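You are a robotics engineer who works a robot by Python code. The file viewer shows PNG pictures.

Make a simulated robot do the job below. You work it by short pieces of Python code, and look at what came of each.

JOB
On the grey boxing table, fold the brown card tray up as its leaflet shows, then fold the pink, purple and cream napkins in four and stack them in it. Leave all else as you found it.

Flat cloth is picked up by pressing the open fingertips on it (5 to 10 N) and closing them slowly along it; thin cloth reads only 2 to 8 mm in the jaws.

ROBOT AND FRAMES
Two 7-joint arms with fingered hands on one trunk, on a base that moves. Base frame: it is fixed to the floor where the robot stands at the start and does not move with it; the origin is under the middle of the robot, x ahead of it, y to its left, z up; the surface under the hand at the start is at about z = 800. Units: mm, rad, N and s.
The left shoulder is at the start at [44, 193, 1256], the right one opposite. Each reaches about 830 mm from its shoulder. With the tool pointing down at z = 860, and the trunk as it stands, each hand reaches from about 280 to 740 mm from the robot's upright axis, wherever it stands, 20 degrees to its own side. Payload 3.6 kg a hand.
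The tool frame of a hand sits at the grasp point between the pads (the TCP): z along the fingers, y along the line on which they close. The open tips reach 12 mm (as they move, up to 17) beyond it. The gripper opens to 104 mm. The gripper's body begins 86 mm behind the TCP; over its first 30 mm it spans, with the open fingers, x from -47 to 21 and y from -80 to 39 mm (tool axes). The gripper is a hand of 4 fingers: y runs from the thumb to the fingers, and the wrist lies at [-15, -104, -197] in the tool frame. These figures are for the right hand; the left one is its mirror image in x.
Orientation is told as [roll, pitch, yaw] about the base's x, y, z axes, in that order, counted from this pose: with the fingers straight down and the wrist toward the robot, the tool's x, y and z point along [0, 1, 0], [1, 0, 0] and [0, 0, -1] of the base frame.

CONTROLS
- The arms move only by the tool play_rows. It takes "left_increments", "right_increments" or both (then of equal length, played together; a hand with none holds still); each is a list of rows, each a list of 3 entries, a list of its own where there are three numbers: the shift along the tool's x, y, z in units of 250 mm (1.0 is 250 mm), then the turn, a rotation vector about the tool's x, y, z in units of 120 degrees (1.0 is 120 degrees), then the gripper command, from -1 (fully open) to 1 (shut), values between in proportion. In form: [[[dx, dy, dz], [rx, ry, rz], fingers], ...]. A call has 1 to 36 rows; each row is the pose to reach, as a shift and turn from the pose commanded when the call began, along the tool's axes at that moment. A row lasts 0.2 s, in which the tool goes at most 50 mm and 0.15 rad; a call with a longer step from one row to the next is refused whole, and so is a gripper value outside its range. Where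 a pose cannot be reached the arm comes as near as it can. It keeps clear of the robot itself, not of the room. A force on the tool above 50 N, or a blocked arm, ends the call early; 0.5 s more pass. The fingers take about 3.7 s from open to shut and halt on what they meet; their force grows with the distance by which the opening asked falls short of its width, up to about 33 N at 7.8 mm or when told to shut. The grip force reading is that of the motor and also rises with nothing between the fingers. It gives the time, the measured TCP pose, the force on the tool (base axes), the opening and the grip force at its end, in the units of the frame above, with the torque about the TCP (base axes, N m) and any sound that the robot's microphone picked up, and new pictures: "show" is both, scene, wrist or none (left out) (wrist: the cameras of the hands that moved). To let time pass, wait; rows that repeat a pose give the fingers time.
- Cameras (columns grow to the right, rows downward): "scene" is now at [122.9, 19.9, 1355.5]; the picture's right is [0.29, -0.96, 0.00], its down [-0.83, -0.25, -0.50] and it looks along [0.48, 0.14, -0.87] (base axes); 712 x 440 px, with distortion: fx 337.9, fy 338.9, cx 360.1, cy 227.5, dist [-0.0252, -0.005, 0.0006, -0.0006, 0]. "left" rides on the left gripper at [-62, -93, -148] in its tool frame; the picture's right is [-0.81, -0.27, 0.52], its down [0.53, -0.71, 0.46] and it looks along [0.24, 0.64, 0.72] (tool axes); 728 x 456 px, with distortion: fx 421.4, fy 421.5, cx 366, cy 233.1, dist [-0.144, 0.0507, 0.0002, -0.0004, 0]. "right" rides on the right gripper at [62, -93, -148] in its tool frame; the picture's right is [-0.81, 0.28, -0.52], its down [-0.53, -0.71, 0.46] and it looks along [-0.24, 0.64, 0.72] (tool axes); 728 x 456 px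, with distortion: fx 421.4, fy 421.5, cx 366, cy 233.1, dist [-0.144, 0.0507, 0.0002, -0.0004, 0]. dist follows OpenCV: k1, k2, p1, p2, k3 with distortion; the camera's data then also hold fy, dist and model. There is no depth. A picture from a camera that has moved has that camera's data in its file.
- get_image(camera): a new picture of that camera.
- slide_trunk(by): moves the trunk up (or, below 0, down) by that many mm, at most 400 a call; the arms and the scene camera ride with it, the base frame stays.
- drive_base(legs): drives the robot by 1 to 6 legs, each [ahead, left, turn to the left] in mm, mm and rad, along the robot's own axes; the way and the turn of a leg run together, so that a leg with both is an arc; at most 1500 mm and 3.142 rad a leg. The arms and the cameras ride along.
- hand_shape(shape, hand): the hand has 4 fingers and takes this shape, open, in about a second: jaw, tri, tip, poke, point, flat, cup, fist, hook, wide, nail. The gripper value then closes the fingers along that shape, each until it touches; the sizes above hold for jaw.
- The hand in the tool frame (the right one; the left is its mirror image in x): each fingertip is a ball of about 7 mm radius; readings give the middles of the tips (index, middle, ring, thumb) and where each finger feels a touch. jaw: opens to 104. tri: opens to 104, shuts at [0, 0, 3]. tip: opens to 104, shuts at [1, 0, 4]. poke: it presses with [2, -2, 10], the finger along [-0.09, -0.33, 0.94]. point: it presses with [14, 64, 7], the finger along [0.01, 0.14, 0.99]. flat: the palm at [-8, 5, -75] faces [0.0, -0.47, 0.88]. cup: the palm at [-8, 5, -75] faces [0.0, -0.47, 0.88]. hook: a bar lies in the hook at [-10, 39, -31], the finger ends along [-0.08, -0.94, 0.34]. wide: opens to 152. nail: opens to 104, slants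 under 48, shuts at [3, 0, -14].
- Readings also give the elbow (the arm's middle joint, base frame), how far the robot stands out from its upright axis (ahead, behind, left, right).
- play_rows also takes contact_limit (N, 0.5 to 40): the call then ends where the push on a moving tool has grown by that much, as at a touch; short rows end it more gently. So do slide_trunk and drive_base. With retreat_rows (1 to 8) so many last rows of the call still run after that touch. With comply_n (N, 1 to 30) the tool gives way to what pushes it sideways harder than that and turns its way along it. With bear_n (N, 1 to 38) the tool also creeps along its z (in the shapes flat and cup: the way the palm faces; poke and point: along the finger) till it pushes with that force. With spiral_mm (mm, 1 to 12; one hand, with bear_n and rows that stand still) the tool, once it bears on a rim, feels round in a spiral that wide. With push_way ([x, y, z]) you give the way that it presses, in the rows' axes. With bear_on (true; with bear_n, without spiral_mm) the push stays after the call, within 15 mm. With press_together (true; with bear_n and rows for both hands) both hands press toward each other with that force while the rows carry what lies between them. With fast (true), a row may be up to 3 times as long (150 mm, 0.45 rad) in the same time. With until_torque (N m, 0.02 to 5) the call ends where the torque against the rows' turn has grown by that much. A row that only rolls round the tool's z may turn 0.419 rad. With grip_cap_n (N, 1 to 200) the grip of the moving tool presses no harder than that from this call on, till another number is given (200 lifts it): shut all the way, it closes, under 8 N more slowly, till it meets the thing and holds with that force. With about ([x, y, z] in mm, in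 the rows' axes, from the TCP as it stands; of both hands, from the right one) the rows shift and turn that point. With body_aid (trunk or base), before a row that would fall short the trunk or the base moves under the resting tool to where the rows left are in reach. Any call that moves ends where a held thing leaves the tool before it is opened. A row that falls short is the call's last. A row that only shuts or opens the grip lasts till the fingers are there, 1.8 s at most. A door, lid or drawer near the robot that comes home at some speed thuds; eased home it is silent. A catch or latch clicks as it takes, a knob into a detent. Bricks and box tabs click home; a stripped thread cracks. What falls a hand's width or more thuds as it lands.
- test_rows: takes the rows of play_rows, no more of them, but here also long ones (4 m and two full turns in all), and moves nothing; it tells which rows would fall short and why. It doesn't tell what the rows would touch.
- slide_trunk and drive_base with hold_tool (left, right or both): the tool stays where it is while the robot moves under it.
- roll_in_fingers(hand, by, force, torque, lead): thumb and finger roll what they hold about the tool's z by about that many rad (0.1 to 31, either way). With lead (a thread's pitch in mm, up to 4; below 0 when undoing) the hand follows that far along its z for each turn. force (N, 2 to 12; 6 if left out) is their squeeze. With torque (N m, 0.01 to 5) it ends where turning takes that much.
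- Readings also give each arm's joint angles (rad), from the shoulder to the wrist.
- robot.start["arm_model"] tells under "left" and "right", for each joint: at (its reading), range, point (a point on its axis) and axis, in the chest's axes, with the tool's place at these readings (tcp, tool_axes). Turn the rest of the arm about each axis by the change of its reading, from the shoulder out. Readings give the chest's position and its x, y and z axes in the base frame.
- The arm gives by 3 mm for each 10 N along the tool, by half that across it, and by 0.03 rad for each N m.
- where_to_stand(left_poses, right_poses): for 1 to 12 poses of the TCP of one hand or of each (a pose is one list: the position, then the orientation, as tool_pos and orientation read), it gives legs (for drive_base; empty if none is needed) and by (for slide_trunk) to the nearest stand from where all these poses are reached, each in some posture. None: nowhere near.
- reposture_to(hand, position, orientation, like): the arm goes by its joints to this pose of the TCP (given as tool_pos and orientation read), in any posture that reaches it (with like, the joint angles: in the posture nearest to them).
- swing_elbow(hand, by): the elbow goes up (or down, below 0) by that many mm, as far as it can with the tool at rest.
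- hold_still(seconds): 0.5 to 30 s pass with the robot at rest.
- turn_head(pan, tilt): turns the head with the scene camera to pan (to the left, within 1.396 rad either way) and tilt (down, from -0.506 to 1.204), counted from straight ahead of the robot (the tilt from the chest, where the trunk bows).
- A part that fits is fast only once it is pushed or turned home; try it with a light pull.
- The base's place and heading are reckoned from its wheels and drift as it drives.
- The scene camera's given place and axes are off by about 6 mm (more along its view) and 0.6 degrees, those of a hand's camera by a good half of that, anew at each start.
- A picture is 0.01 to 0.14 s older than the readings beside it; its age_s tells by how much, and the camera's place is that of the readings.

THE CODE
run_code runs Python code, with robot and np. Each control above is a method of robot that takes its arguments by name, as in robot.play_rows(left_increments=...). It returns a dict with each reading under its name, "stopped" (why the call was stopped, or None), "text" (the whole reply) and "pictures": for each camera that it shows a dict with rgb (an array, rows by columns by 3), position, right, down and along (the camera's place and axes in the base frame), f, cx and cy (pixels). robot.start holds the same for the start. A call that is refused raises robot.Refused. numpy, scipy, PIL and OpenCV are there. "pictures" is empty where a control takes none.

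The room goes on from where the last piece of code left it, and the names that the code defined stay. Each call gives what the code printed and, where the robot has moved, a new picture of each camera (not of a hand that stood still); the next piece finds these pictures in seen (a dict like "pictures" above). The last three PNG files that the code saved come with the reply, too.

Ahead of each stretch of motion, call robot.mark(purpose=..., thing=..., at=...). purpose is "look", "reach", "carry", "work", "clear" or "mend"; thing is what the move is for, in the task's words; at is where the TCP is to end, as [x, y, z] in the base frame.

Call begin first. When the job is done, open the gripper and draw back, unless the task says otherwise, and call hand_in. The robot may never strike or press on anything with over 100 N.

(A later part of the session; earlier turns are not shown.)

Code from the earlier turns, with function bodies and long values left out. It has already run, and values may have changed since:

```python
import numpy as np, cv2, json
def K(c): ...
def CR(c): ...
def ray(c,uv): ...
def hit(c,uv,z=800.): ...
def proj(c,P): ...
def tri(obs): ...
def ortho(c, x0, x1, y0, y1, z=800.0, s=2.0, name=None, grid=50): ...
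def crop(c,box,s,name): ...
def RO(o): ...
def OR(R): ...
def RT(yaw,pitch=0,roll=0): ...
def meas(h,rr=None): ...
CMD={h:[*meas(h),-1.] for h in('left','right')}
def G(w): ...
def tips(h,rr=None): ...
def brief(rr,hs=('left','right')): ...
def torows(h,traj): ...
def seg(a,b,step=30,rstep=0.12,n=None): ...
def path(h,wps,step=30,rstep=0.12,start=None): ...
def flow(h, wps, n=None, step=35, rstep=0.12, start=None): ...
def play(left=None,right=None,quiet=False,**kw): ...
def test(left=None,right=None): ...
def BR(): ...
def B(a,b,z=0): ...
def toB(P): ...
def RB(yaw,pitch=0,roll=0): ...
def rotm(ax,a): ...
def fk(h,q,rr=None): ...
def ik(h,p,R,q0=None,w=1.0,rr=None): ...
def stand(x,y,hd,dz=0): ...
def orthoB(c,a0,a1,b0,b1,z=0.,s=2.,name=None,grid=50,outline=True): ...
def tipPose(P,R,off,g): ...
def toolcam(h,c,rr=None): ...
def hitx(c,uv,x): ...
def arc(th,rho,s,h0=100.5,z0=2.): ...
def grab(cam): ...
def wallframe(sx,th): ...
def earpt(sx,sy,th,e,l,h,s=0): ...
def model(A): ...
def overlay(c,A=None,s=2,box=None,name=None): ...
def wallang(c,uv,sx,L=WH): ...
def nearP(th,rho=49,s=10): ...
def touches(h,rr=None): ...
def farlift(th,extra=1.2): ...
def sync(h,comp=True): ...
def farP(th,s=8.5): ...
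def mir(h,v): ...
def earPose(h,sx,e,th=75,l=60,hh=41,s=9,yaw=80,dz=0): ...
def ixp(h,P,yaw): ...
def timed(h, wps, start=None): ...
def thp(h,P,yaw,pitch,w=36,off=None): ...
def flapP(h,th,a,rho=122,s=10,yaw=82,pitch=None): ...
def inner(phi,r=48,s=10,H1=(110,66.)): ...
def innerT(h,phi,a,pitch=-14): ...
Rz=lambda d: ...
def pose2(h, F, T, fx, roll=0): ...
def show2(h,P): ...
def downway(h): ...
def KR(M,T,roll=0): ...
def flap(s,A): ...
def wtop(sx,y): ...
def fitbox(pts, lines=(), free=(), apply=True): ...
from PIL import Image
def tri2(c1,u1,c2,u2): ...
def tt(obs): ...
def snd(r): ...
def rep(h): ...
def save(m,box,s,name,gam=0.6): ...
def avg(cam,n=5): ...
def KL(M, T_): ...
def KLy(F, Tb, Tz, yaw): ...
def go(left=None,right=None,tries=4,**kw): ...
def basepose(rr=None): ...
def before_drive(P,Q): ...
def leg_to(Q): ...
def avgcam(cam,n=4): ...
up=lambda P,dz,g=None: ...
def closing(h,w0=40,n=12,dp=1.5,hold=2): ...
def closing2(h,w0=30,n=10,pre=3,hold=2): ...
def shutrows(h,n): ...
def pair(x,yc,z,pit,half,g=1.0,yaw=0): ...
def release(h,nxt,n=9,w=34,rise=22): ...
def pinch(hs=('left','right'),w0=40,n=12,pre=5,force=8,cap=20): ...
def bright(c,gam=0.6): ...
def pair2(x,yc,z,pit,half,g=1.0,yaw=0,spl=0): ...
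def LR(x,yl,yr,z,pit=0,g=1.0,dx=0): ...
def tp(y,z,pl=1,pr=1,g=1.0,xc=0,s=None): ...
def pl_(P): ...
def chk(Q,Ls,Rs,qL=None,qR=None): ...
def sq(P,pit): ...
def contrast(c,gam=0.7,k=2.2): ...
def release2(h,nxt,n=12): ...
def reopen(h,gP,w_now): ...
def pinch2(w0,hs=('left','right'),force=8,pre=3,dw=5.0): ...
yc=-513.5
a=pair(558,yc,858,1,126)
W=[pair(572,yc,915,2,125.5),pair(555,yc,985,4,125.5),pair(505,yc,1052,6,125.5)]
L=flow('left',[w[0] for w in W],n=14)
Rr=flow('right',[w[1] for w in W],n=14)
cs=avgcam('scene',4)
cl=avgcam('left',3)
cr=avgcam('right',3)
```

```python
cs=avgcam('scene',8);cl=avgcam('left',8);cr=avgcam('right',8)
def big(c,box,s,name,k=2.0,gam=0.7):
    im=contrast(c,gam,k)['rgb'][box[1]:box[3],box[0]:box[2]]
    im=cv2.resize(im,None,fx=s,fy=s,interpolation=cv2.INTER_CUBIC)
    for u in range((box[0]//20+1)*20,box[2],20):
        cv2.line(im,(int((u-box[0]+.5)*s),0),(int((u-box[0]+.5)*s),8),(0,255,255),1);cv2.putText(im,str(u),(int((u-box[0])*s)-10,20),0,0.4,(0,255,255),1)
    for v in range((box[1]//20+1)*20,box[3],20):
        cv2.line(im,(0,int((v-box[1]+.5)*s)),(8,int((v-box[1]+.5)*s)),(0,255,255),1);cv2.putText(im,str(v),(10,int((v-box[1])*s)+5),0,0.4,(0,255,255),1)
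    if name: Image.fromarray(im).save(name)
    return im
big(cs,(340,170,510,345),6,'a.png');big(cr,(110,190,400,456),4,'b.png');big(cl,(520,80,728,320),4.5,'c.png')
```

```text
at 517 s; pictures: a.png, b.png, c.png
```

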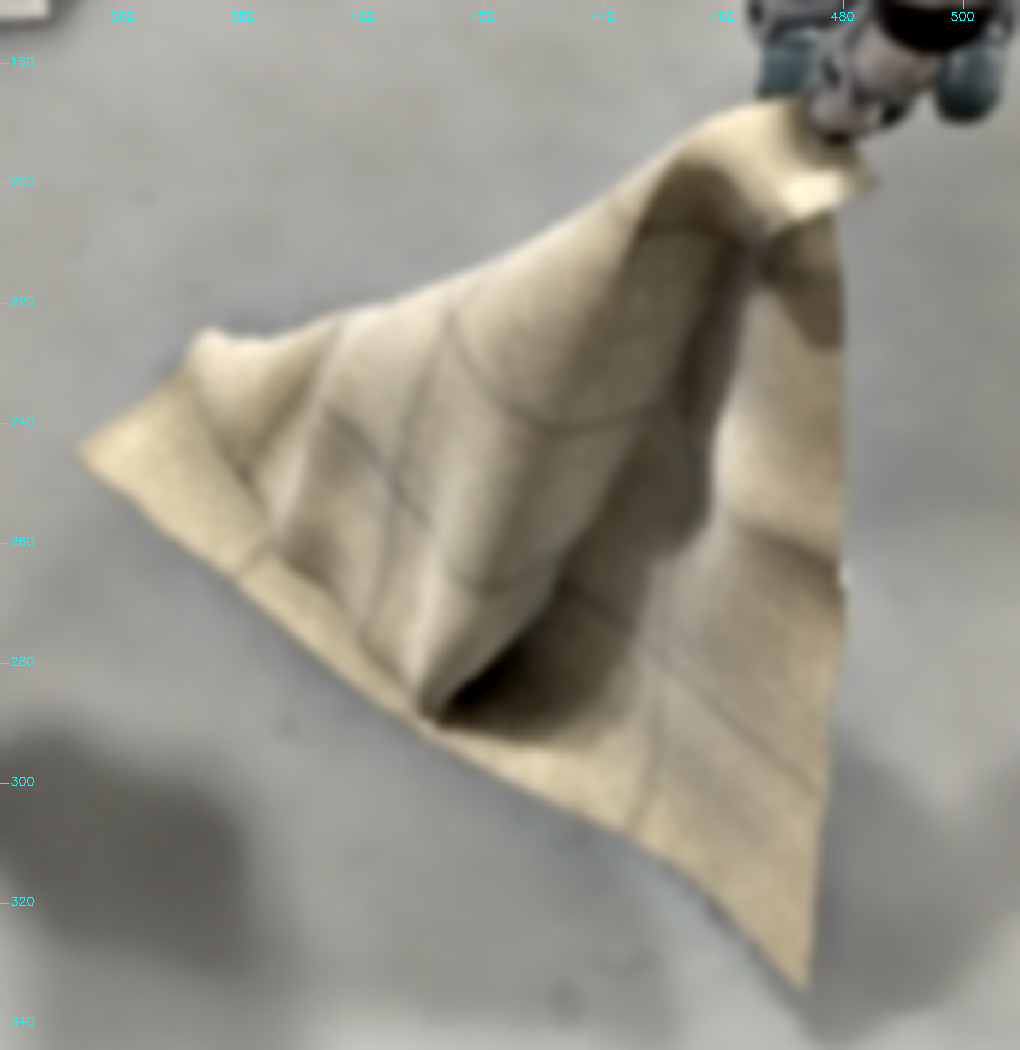

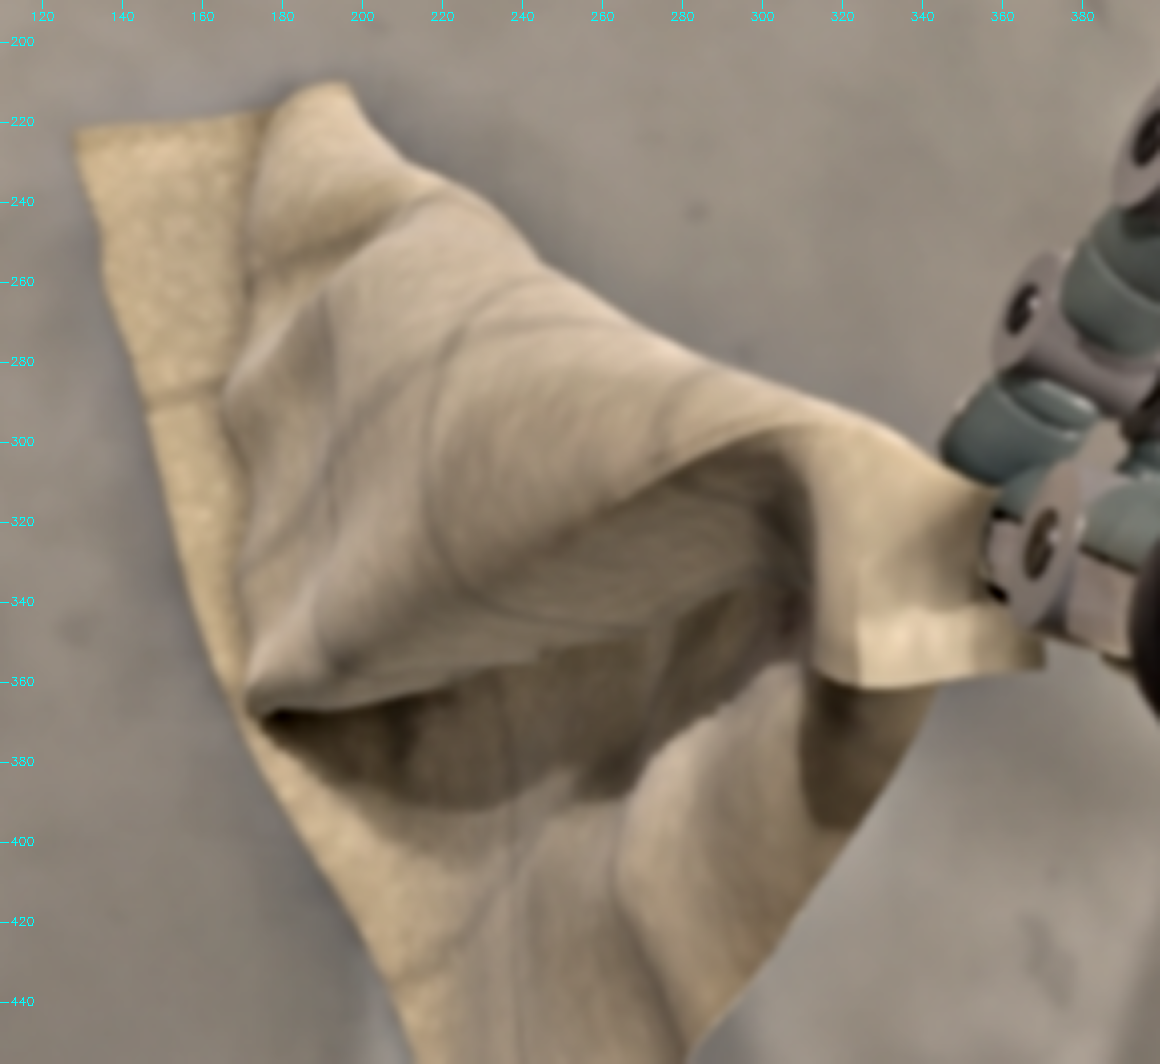

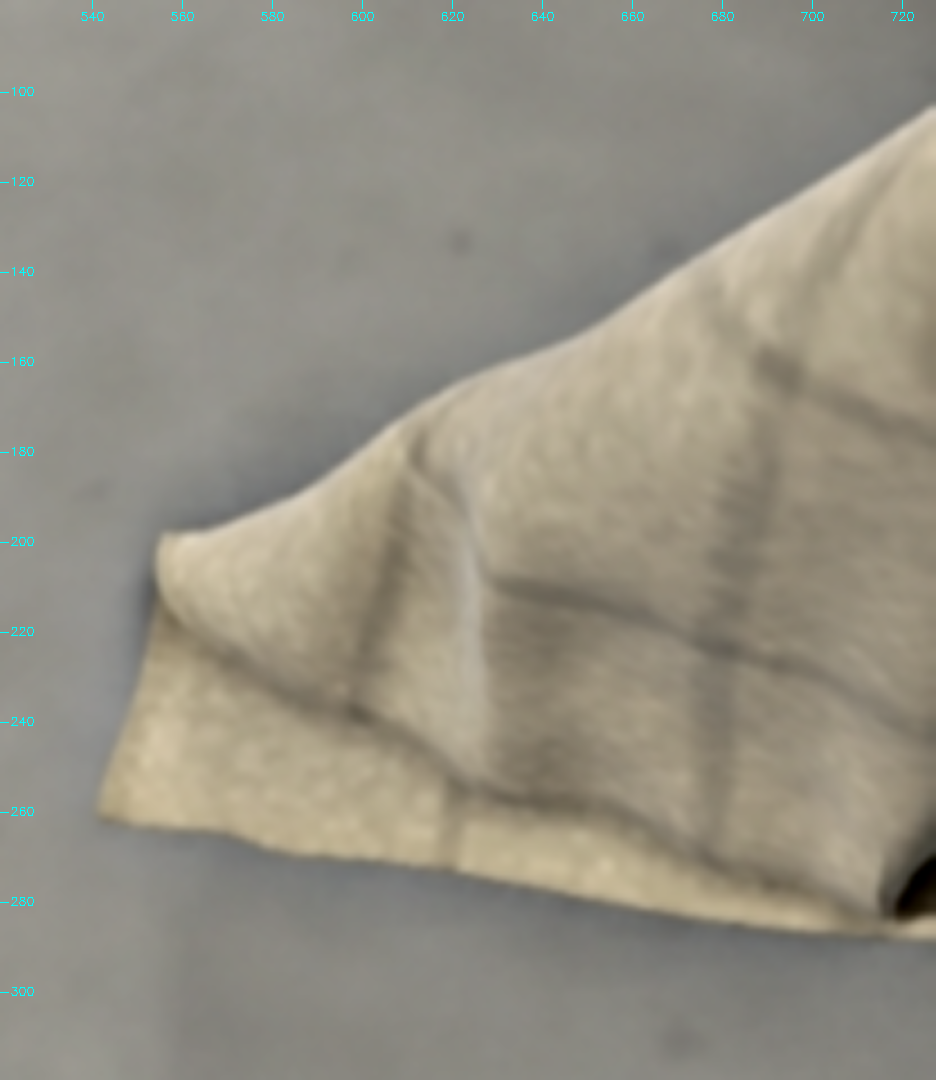

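```python
print('B',tri([(cs,(411,289.5)),(cr,(172,367)),(cl,(717,281))]))
print('C',tri([(cs,(352.5,245)),(cr,(128,222)),(cl,(541,261))]))
print('bend',tri([(cs,(374,225)),(cr,(193,211)),(cl,(556,199))]))
print('D',hit(cs,(473.5,334.5),800))
print('A corner',tri([(cs,(485,200)),(cr,(370,356))]))
print('e1',tri([(cs,(467,210)),(cr,(313,357))]))
print('mid BC',tri([(cs,(386,260)),(cr,(165,289)),(cl,(626,256))]))
print('q BC',tri([(cs,(400,278)),(cr,(170,331)),(cl,(678,270))]))
print('q AB',tri([(cs,(433,266)),(cr,(205,362))]))
print('m AB',tri([(cs,(450,237)),(cr,(277,341))]))
print(cs['position'],cr['position'],cl['position'])
```

```text
B (array([ 483.53, -585.22,  805.23]), [2.9, 2.7, 0.3])
C (array([ 580.69, -477.66,  797.56]), [3.0, 3.0, 1.3])
bend (array([ 622.85, -522.18,  807.84]), [3.5, 3.3, 0.5])
D [[ 404.61 -681.36  800.  ]]
A corner (array([ 489.65, -647.12, 1047.22]), [2.9, 2.9])
e1 (array([ 480.89, -626.24, 1037.61]), [3.4, 3.4])
mid BC (array([ 540.25, -542.14,  807.85]), [3.7, 4.0, 2.1])
q BC (array([ 508.47, -567.71,  802.1 ]), [3.0, 2.3, 1.6])
q AB (array([ 482.95, -604.49,  894.76]), [1.7, 1.7])
m AB (array([ 511.56, -632.16,  932.05]), [2.8, 2.8])
[ 221.9 -491.1 1362.2] [ 427.5 -576.1 1209. ] [ 428.3 -451.  1207.1]
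at 517 s; pictures: none, as the robot has not moved
```

```python
for h in ('left','right'): sync(h); CMD[h][2]=1.0
print(np.round(RT(45,0,-75),2))
for yawR in (0,-45,-80):
  for pit in (0,-20):
    Rt=(np.array([510,-600,1170.]),RT(yawR,pit),1.0)
    rr=robot.test_rows(right_increments=torows('right',flow('right',[Rt])));print(yawR,pit,rr['text'].split('\n')[0][:200])
for yawL in (0,30,60,90):
  for roll in (-60,-85):
    Lt=(np.array([490,-560,910.]),RT(yawL,0,roll),G(60))
    T=flow('left',[(np.array([440,-440,950.]),RT(yawL,0,roll),G(60)),Lt])
    rr=robot.test_rows(left_increments=torows('left',T));print(yawL,roll,len(T),rr['text'].split('\n')[0][:200])
```

```text
[[-0.18  0.71  0.68]
 [ 0.18  0.71 -0.68]
 [-0.97  0.   -0.26]]
0 0 every row is in reach
0 -20 right hand would fall short: row 5, 6 (row 5: joint 4 at its end (1 is at the shoulder); short by 10.0 mm and 0.035 rad; the last pose is in reach with the trunk moved by 50.0 mm; with body_aid the ro
-45 0 every row is in reach
-45 -20 every row is in reach
-80 0 every row is in reach
-80 -20 every row is in reach
0 -60 17 left hand would fall short: row 6 (row 6: joint 4 at its end (1 is at the shoulder); short by 7.0 mm and 0.052 rad; another posture of the arm reaches the last pose; with body_aid the robot looks for 
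0 -85 21 every row is in reach
30 -60 18 left hand would fall short: row 4, 5, 6, 7, 8, 9, 10, 11, 12, 13, 14, 15 (row 4: joint 4 at its end (1 is at the shoulder); short by 7.0 mm and 0.052 rad; another posture of the arm reaches the last p
30 -85 22 left hand would fall short: row 5, 6, 7, 8, 9, 10, 11, 12, 13, 14, 15, 16, 17, 18, 19 (row 5: joint 4 at its end (1 is at the shoulder); short by 10.0 mm and 0.087 rad; another posture of the arm reac
60 -60 21 left hand would fall short: row 4, 5, 6, 7, 8, 9, 10, 11, 12, 13, 14, 15, 16, 17, 18, 19 (row 4: joint 4 at its end (1 is at the shoulder); short by 4.0 mm and 0.035 rad; another posture of the arm re
60 -85 24 left hand would fall short: row 4, 5, 6, 7, 8, 9, 10, 11, 12, 13, 14, 15, 16, 17, 18, 19, 20, 21, 22, 23, 24 (row 4: joint 4 at its end (1 is at the shoulder); short by 4.0 mm and 0.035 rad; another p
90 -60 25 left hand would fall short: row 5, 6, 7, 8, 9, 10, 11, 12, 13, 14, 15, 16, 17, 18, 19, 20, 21, 22, 23, 24, 25 (row 5: joint 4 at its end (1 is at the shoulder); short by 7.0 mm and 0.07 rad; another p
90 -85 27 left hand would fall short: row 5, 6, 7, 8, 9, 10, 11, 12, 13, 14, 15, 16, 17, 18, 19, 20, 21, 22, 23, 24, 25, 26, 27 (row 5: joint 4 at its end (1 is at the shoulder); short by 9.0 mm and 0.105 rad;
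at 517 s; pictures: scene
```

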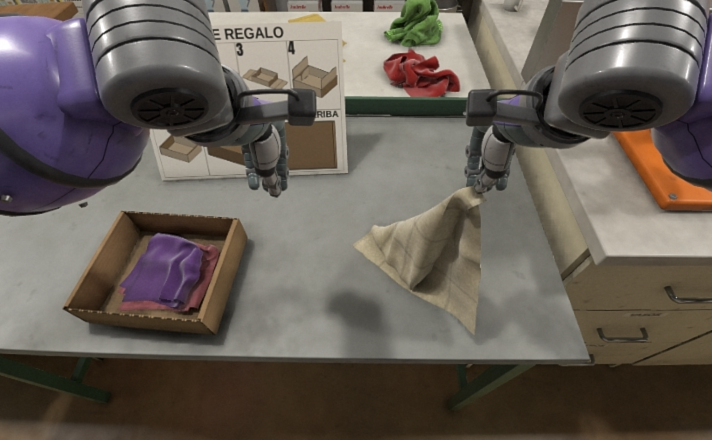

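```python
Rt=[(np.array([560,-630,1125.]),RT(-25,3),1.0),(np.array([640,-615,1185.]),RT(-65,0),1.0)]
Lt=[(np.array([550,-410,1020.]),RT(5,3,-35),G(30)),(np.array([590,-450,950.]),RT(20,0,-72),G(64))]
Rr=flow('right',Rt,n=18);L=flow('left',Lt,n=18)
n=max(len(L),len(Rr));Rr=flow('right',Rt,n=n);L=flow('left',Lt,n=n)
rr=robot.test_rows(left_increments=torows('left',L),right_increments=torows('right',Rr));print(n,rr['text'])
if rr['text'].startswith('every'):
    robot.mark(purpose='mend',thing='cream napkin: raise it so the slipped corner hangs free for the left hand',at=[640,-615,1185])
    rr=play(left=L,right=Rr)
    cs=avgcam('scene',6);cl=avgcam('left',6);cr=avgcam('right',6)
    big(cs,(300,60,560,330),4,'a.png');big(cl,(0,0,728,456),1.8,'b.png');big(cr,(0,0,728,456),1.8,'c.png')
```

```text
18 every row is in reach
left fingertips at the last pose, as now bent (base frame): [[597.0, -453.0, 955.0], [594.0, -449.0, 939.0], [589.0, -442.0, 923.0], [586.0, -454.0, 949.0]]
right fingertips at the last pose, as now bent (base frame): [[650.0, -620.0, 1181.0], [632.0, -624.0, 1183.0], [616.0, -631.0, 1185.0], [640.0, -616.0, 1185.0]]
t 521.4 stopped: None
  left [ 588.5 -450.1  949.6] rpy [-71.68   0.29  19.82] F [0.2 0.3 0.1] T [0.02, 0.01, 0.0] w 62.9 gf 0.1
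  right [ 639.6 -614.4 1185.1] rpy [  0.11   0.   -64.69] F [-0.6  0.  -0.9] T [-0.03, -0.11, 0.04] w 2.2 gf 20.3
  > left joints allow a turn about the tool's z of: [5.76, -2.618]
  > right joints allow a turn about the tool's z of: [0.873, -3.316]
at 525 s; pictures: scene, right, left, a.png, b.png, c.png
```

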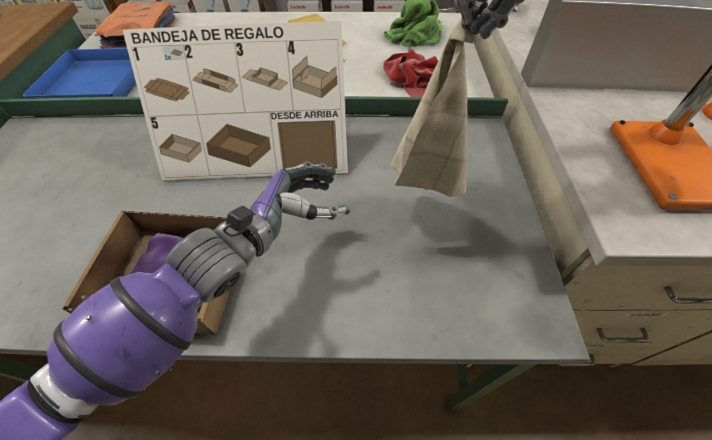

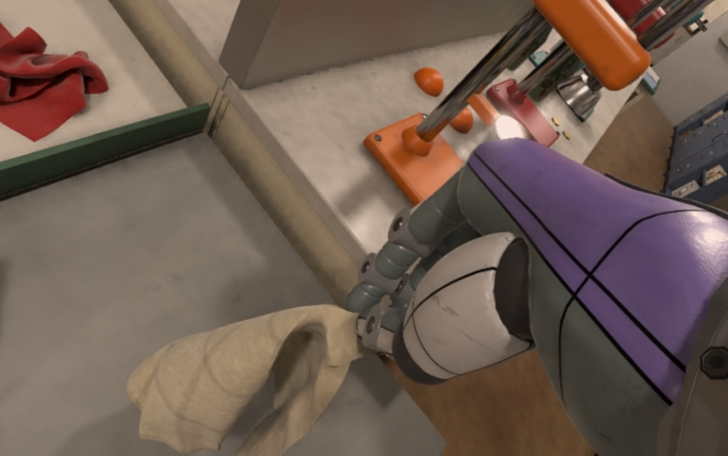

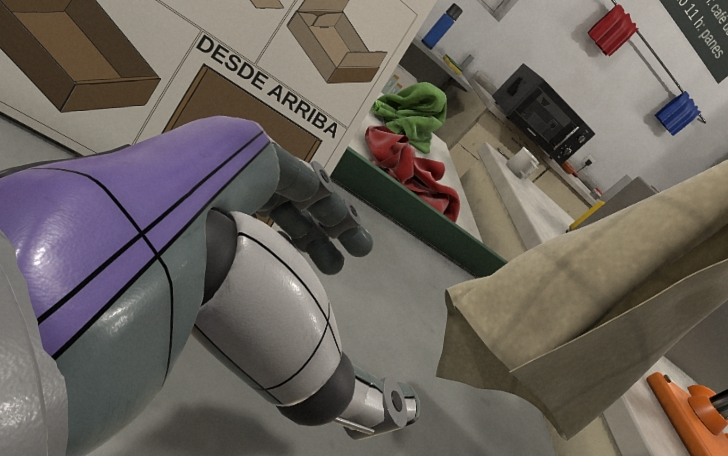

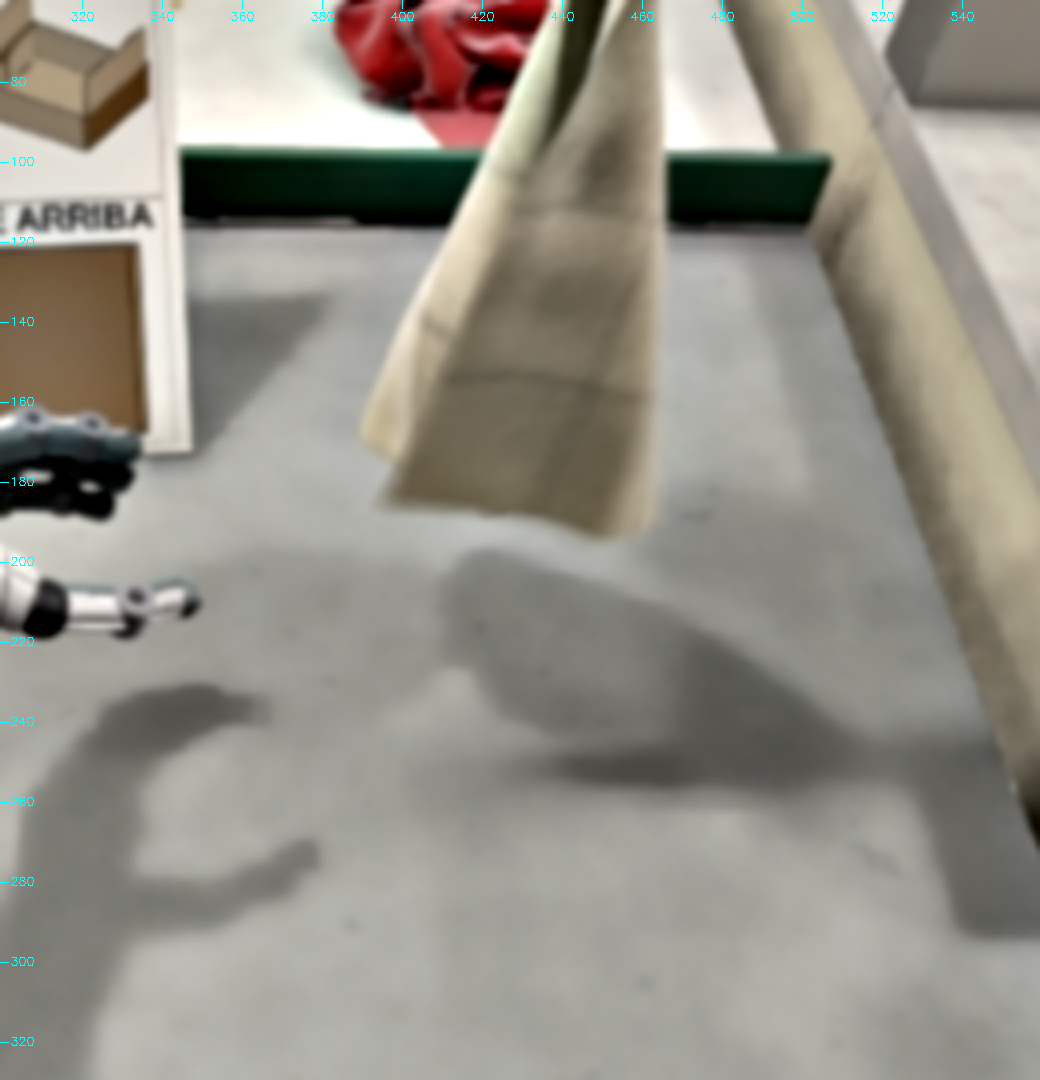

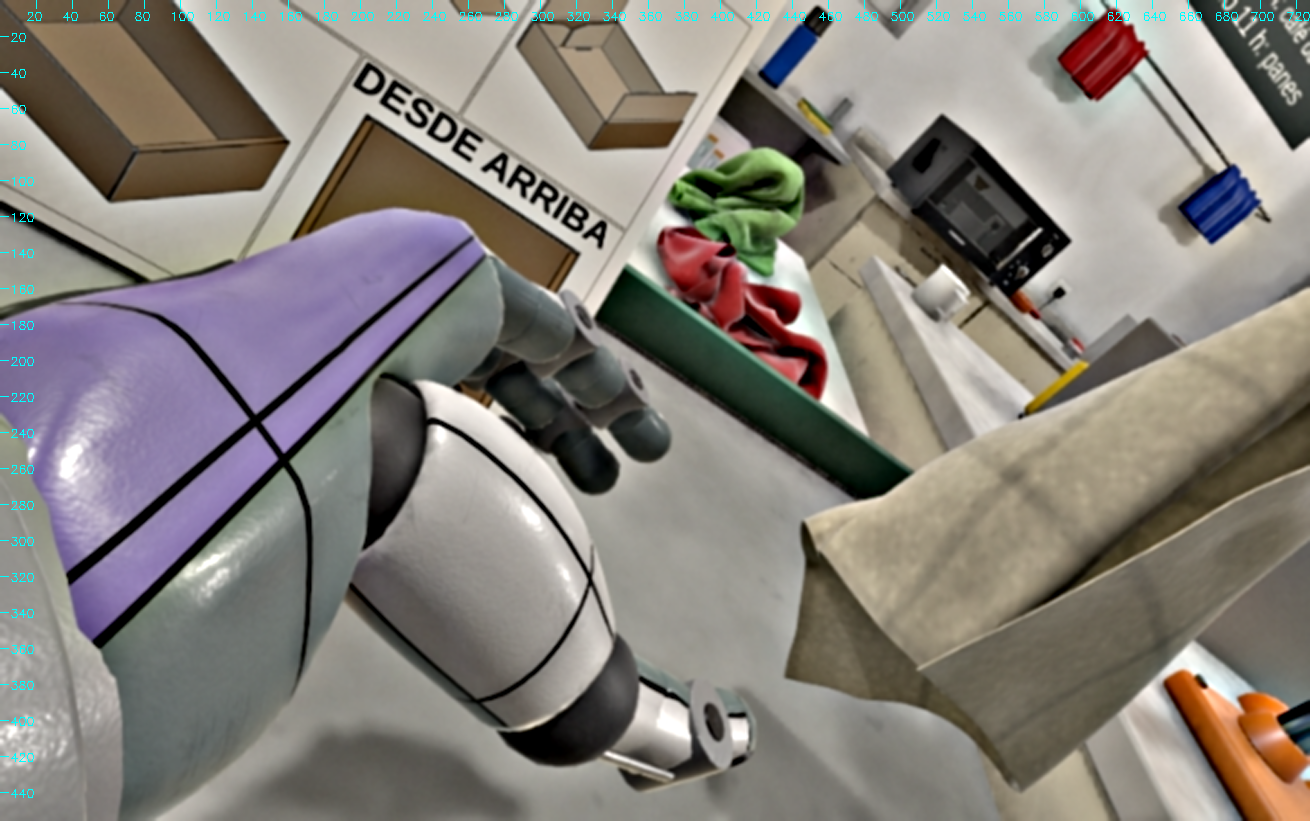

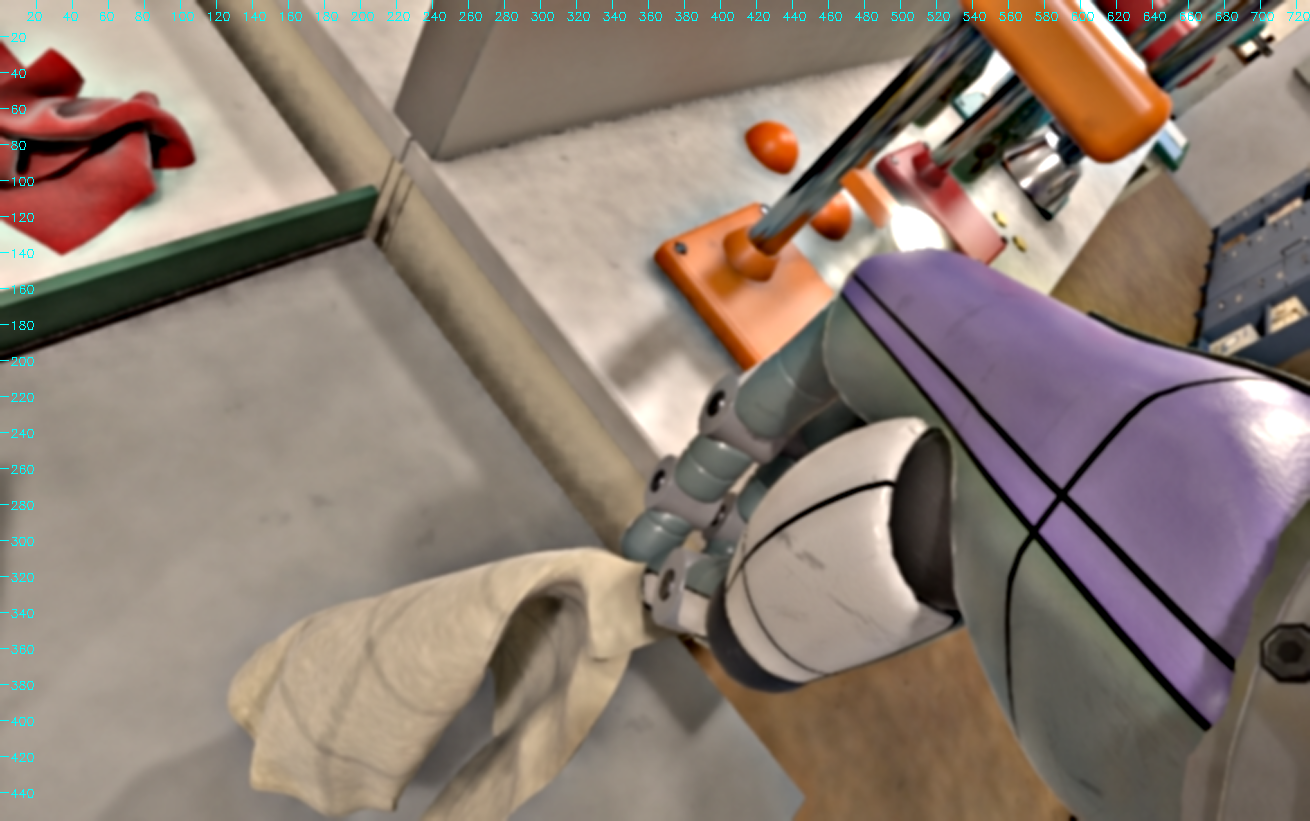

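```python
print('D',tri([(cs,(394,186)),(cl,(510,370))]))
print('fold DC',tri([(cs,(455,194)),(cl,(566,438))]),tri([(cs,(462,190)),(cl,(566,438))]))
print('fold BC',tri([(cs,(389,168)),(cl,(446,290))]),tri([(cs,(389,168)),(cl,(446,290)),(cr,(138,432))]))
for z in (880,900,920,940): print(z,hit(cr,(219,449),z),hit(cr,(185,453),z),hit(cr,(138,432),z),hit(cr,(127,388),z))
print('C',hit(cl,(436,376),815),hit(cl,(436,376),830))
big(cs,(370,10,490,210),6,'a.png');big(cl,(420,150,728,456),4,'b.png');big(cr,(110,290,390,456),4.5,'c.png')
```

```text
D (array([ 597.46, -546.62,  953.06]), [0.5, 0.5])
fold DC (array([ 606.32, -655.63,  920.08]), [2.8, 2.8]) (array([ 616.32, -670.99,  914.75]), [5.8, 5.8])
fold BC (array([ 676.07, -542.7 ,  923.2 ]), [4.6, 4.6]) (array([ 665.39, -541.32,  930.15]), [2.7, 8.9, 6.4])
880 [[ 600.11 -598.13  880.  ]] [[ 618.85 -572.    880.  ]] [[ 661.61 -551.23  880.  ]] [[ 700.77 -565.69  880.  ]]
900 [[ 602.58 -593.99  900.  ]] [[ 620.5  -569.01  900.  ]] [[ 661.37 -549.16  900.  ]] [[ 698.8  -562.98  900.  ]]
920 [[ 605.05 -589.85  920.  ]] [[ 622.15 -566.03  920.  ]] [[ 661.13 -547.09  920.  ]] [[ 696.84 -560.27  920.  ]]
940 [[ 607.53 -585.72  940.  ]] [[ 623.79 -563.04  940.  ]] [[ 660.89 -545.02  940.  ]] [[ 694.87 -557.57  940.  ]]
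C [[ 713.21 -644.5   815.  ]] [[ 697.38 -627.14  830.  ]]
at 525 s; pictures: a.png, b.png, c.png
```

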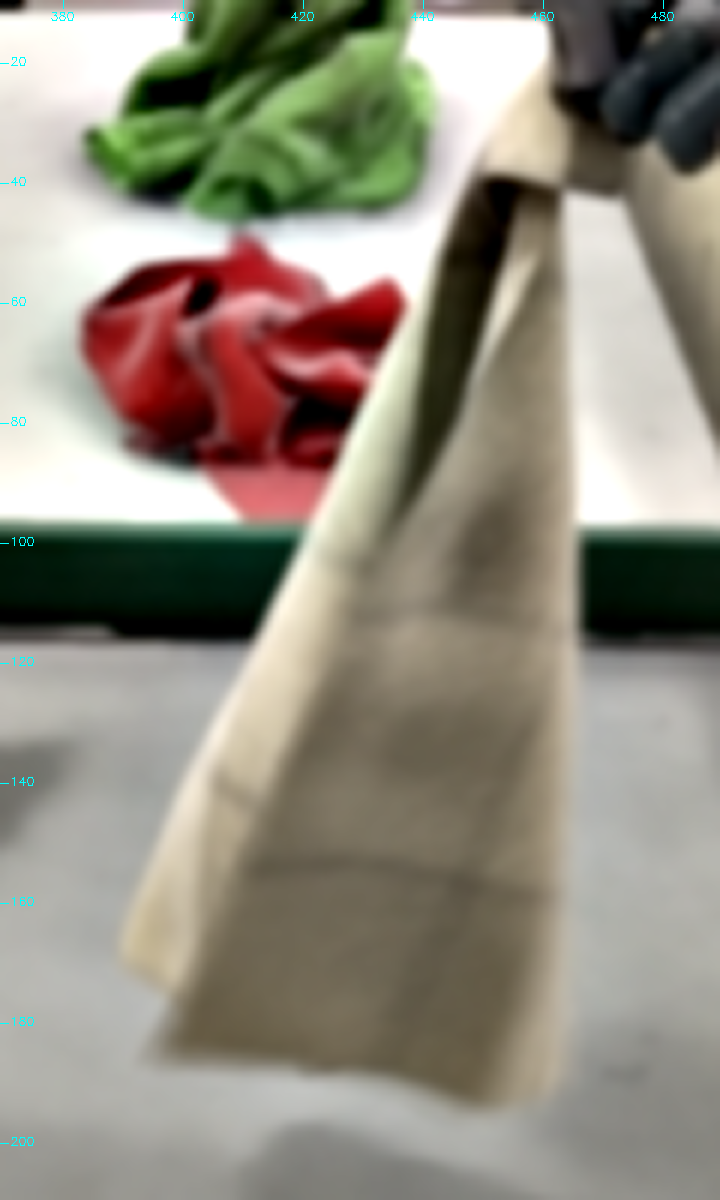

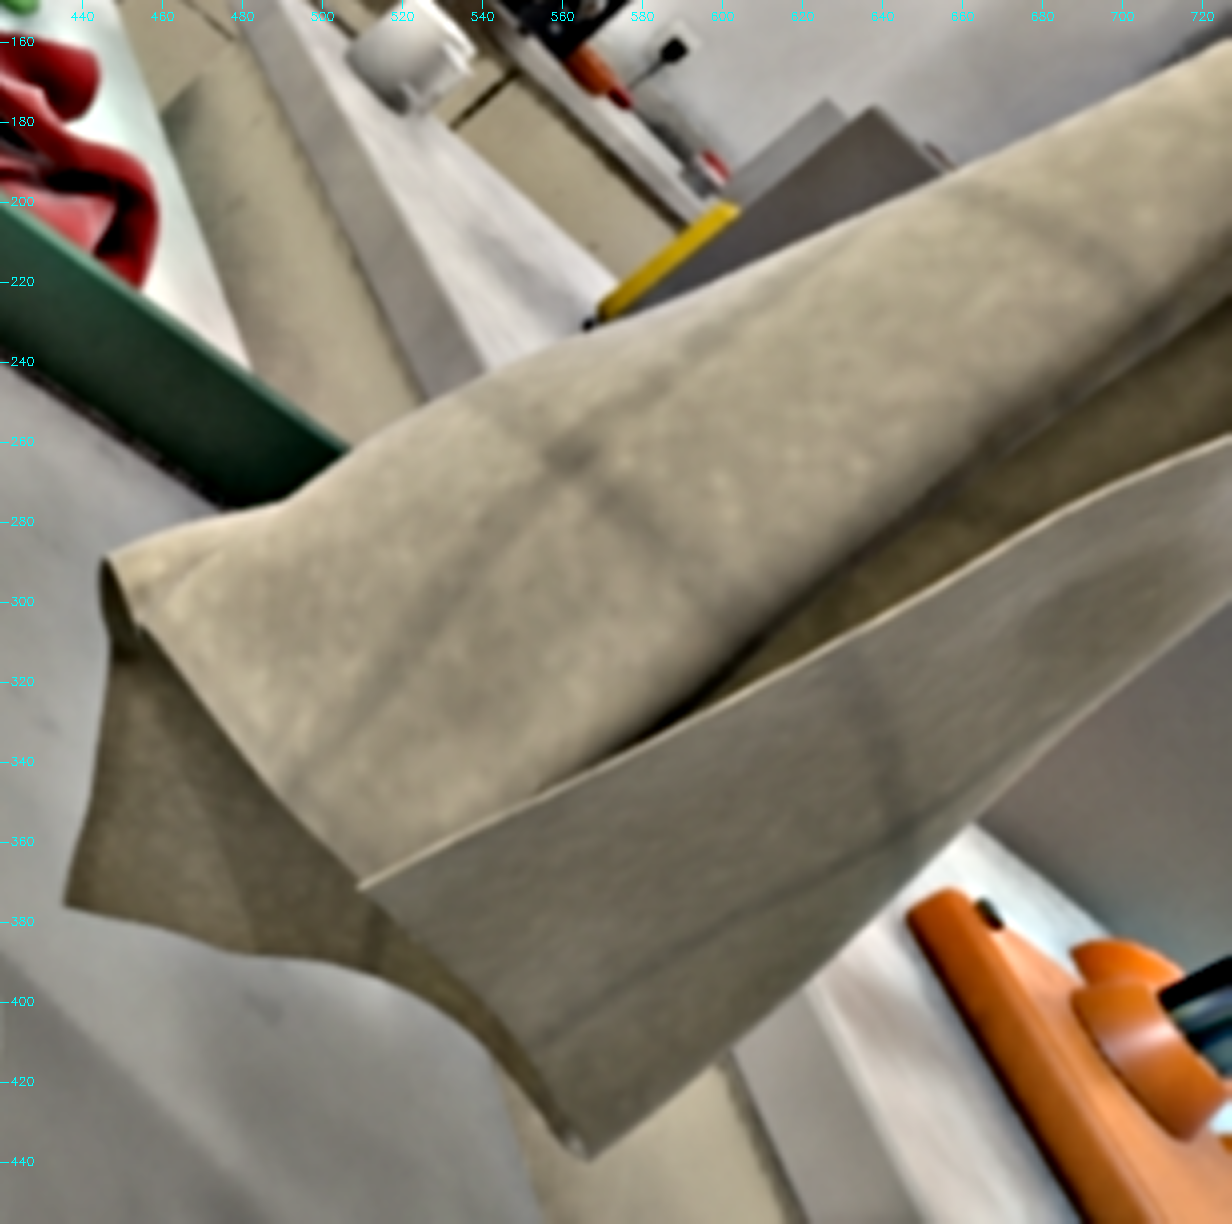

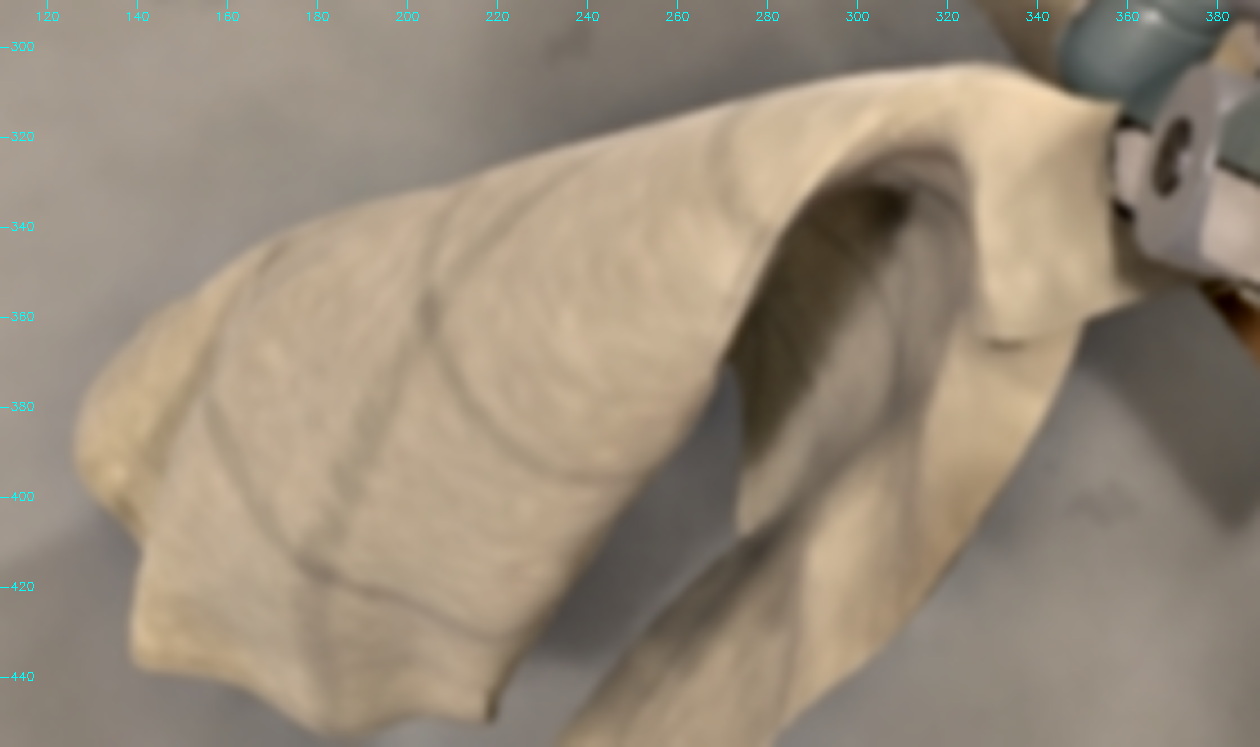

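```python
Dp,_=tri([(cs,(394,186)),(cl,(510,370))])
e1,r1=tri([(cs,(411.5,154.5)),(cl,(630,308))]); e2,r2=tri([(cs,(436,189.5)),(cl,(550,412))]); e3,r3=tri([(cs,(446,155)),(cl,(646,357))])
print(Dp,e1,r1,e2,r2,e3,r3,np.linalg.norm(e1-Dp),np.linalg.norm(e2-Dp))
uA=(e1-Dp)/np.linalg.norm(e1-Dp); uC=e2-Dp; uC-=uA*(uC@uA); uC/=np.linalg.norm(uC); nn=np.cross(uC,-uA)
print(uA,uC,nn)
Rg=np.c_[-uA,nn,uC]; print(np.linalg.det(Rg)); print(np.round(RT(5,0,-70),2))
# reach of the right hand along the fold with yaw -90
for pit in (0,20,35,50):
  for yw in (-70,-90):
    out=[]
    for (x,z) in ((520,1080),(500,1040),(590,958),(660,912),(530,825)):
        T=flow('right',[(np.array([600,-640,1100.]),RT(yw,pit),1.),(np.array([x,-640,z*1.]),RT(yw,pit),1.)])
        if len(T)>36: T=[T[int(i)] for i in np.linspace(0,len(T)-1,36)]
        t=robot.test_rows(right_increments=torows('right',T))['text']
        out.append('ok' if t.startswith('every') else t[27:110])
    print(pit,yw,out)
```

```text
[ 597.46 -546.62  953.06] [ 602.09 -567.16 1018.74] [1.0, 1.0] [ 608.54 -620.87  931.2 ] [1.3, 1.3] [ 611.71 -624.28 1003.5 ] [3.4, 3.4] 68.97318615099967 78.1918621630429
[ 0.07 -0.3   0.95] [ 0.14 -0.94 -0.3 ] [ 0.99  0.15 -0.02]
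0.9999999999999997
[[-0.03  1.    0.08]
 [ 0.34  0.09 -0.94]
 [-0.94  0.   -0.34]]
0 -70 ['ok', 'ok', 'ok', 'ok', 'ok']
0 -90 ['ok', 'ok', 'ok', 'ok', 'ok']
20 -70 ['ok', 'ok', 'ok', 'ok', 'ok']
20 -90 ['ok', 'ok', 'ok', 'ok', 'ok']
35 -70 ['ok', 'ok', 'ok', 'ok', 'ok']
35 -90 ['ok', 'ok', 'ok', 'ok', 'ok']
50 -70 ['ok', 'ok', 'ok', 'ok', 'ok']
50 -90 ['ok', 'ok', 'ok', 'ok', 'ok']
at 525 s; pictures: scene
```

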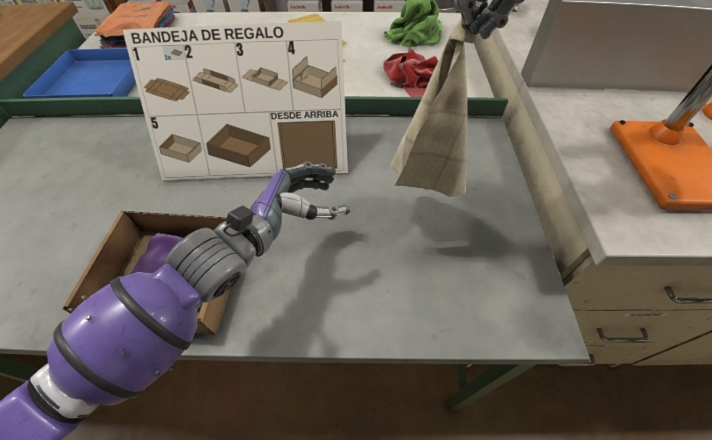

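```python
Pg=Dp+22*uA+17*uC
pre=(Pg-34*uC-8*nn,Rg,G(34))
L=flow('left',[(Pg-70*uC-6*nn,Rg,G(42)),pre],n=7)
test(left=L+flow('left',[(Pg-8*nn,Rg,G(34))],start=pre))
robot.mark(purpose='mend',thing='cream napkin: take the hanging free corner with the left hand',at=list(np.round(Pg)))
rr=play(left=L)
cs=avgcam('scene',6);cl=avgcam('left',6);cr=avgcam('right',6)
big(cs,(330,90,490,230),6,'a.png');big(cl,(280,150,620,456),3.5,'b.png');big(cr,(110,290,390,456),4.5,'c.png')
```

```text
every row is in reach
left fingertips at the last pose, as now bent (base frame): [[631.0, -570.0, 973.0], [631.0, -565.0, 957.0], [629.0, -557.0, 941.0], [553.0, -580.0, 970.0]]
t 526.6 stopped: None
  left [ 587.7 -538.8  979. ] rpy [-72.42   1.49   8.71] F [0.2 0.4 0. ] T [-0.01, -0.01, 0.0] w 33.5 gf 0.1
  > left joints allow a turn about the tool's z of: [6.283, -2.618]
at 527 s; pictures: scene, left, a.png, b.png, c.png
```

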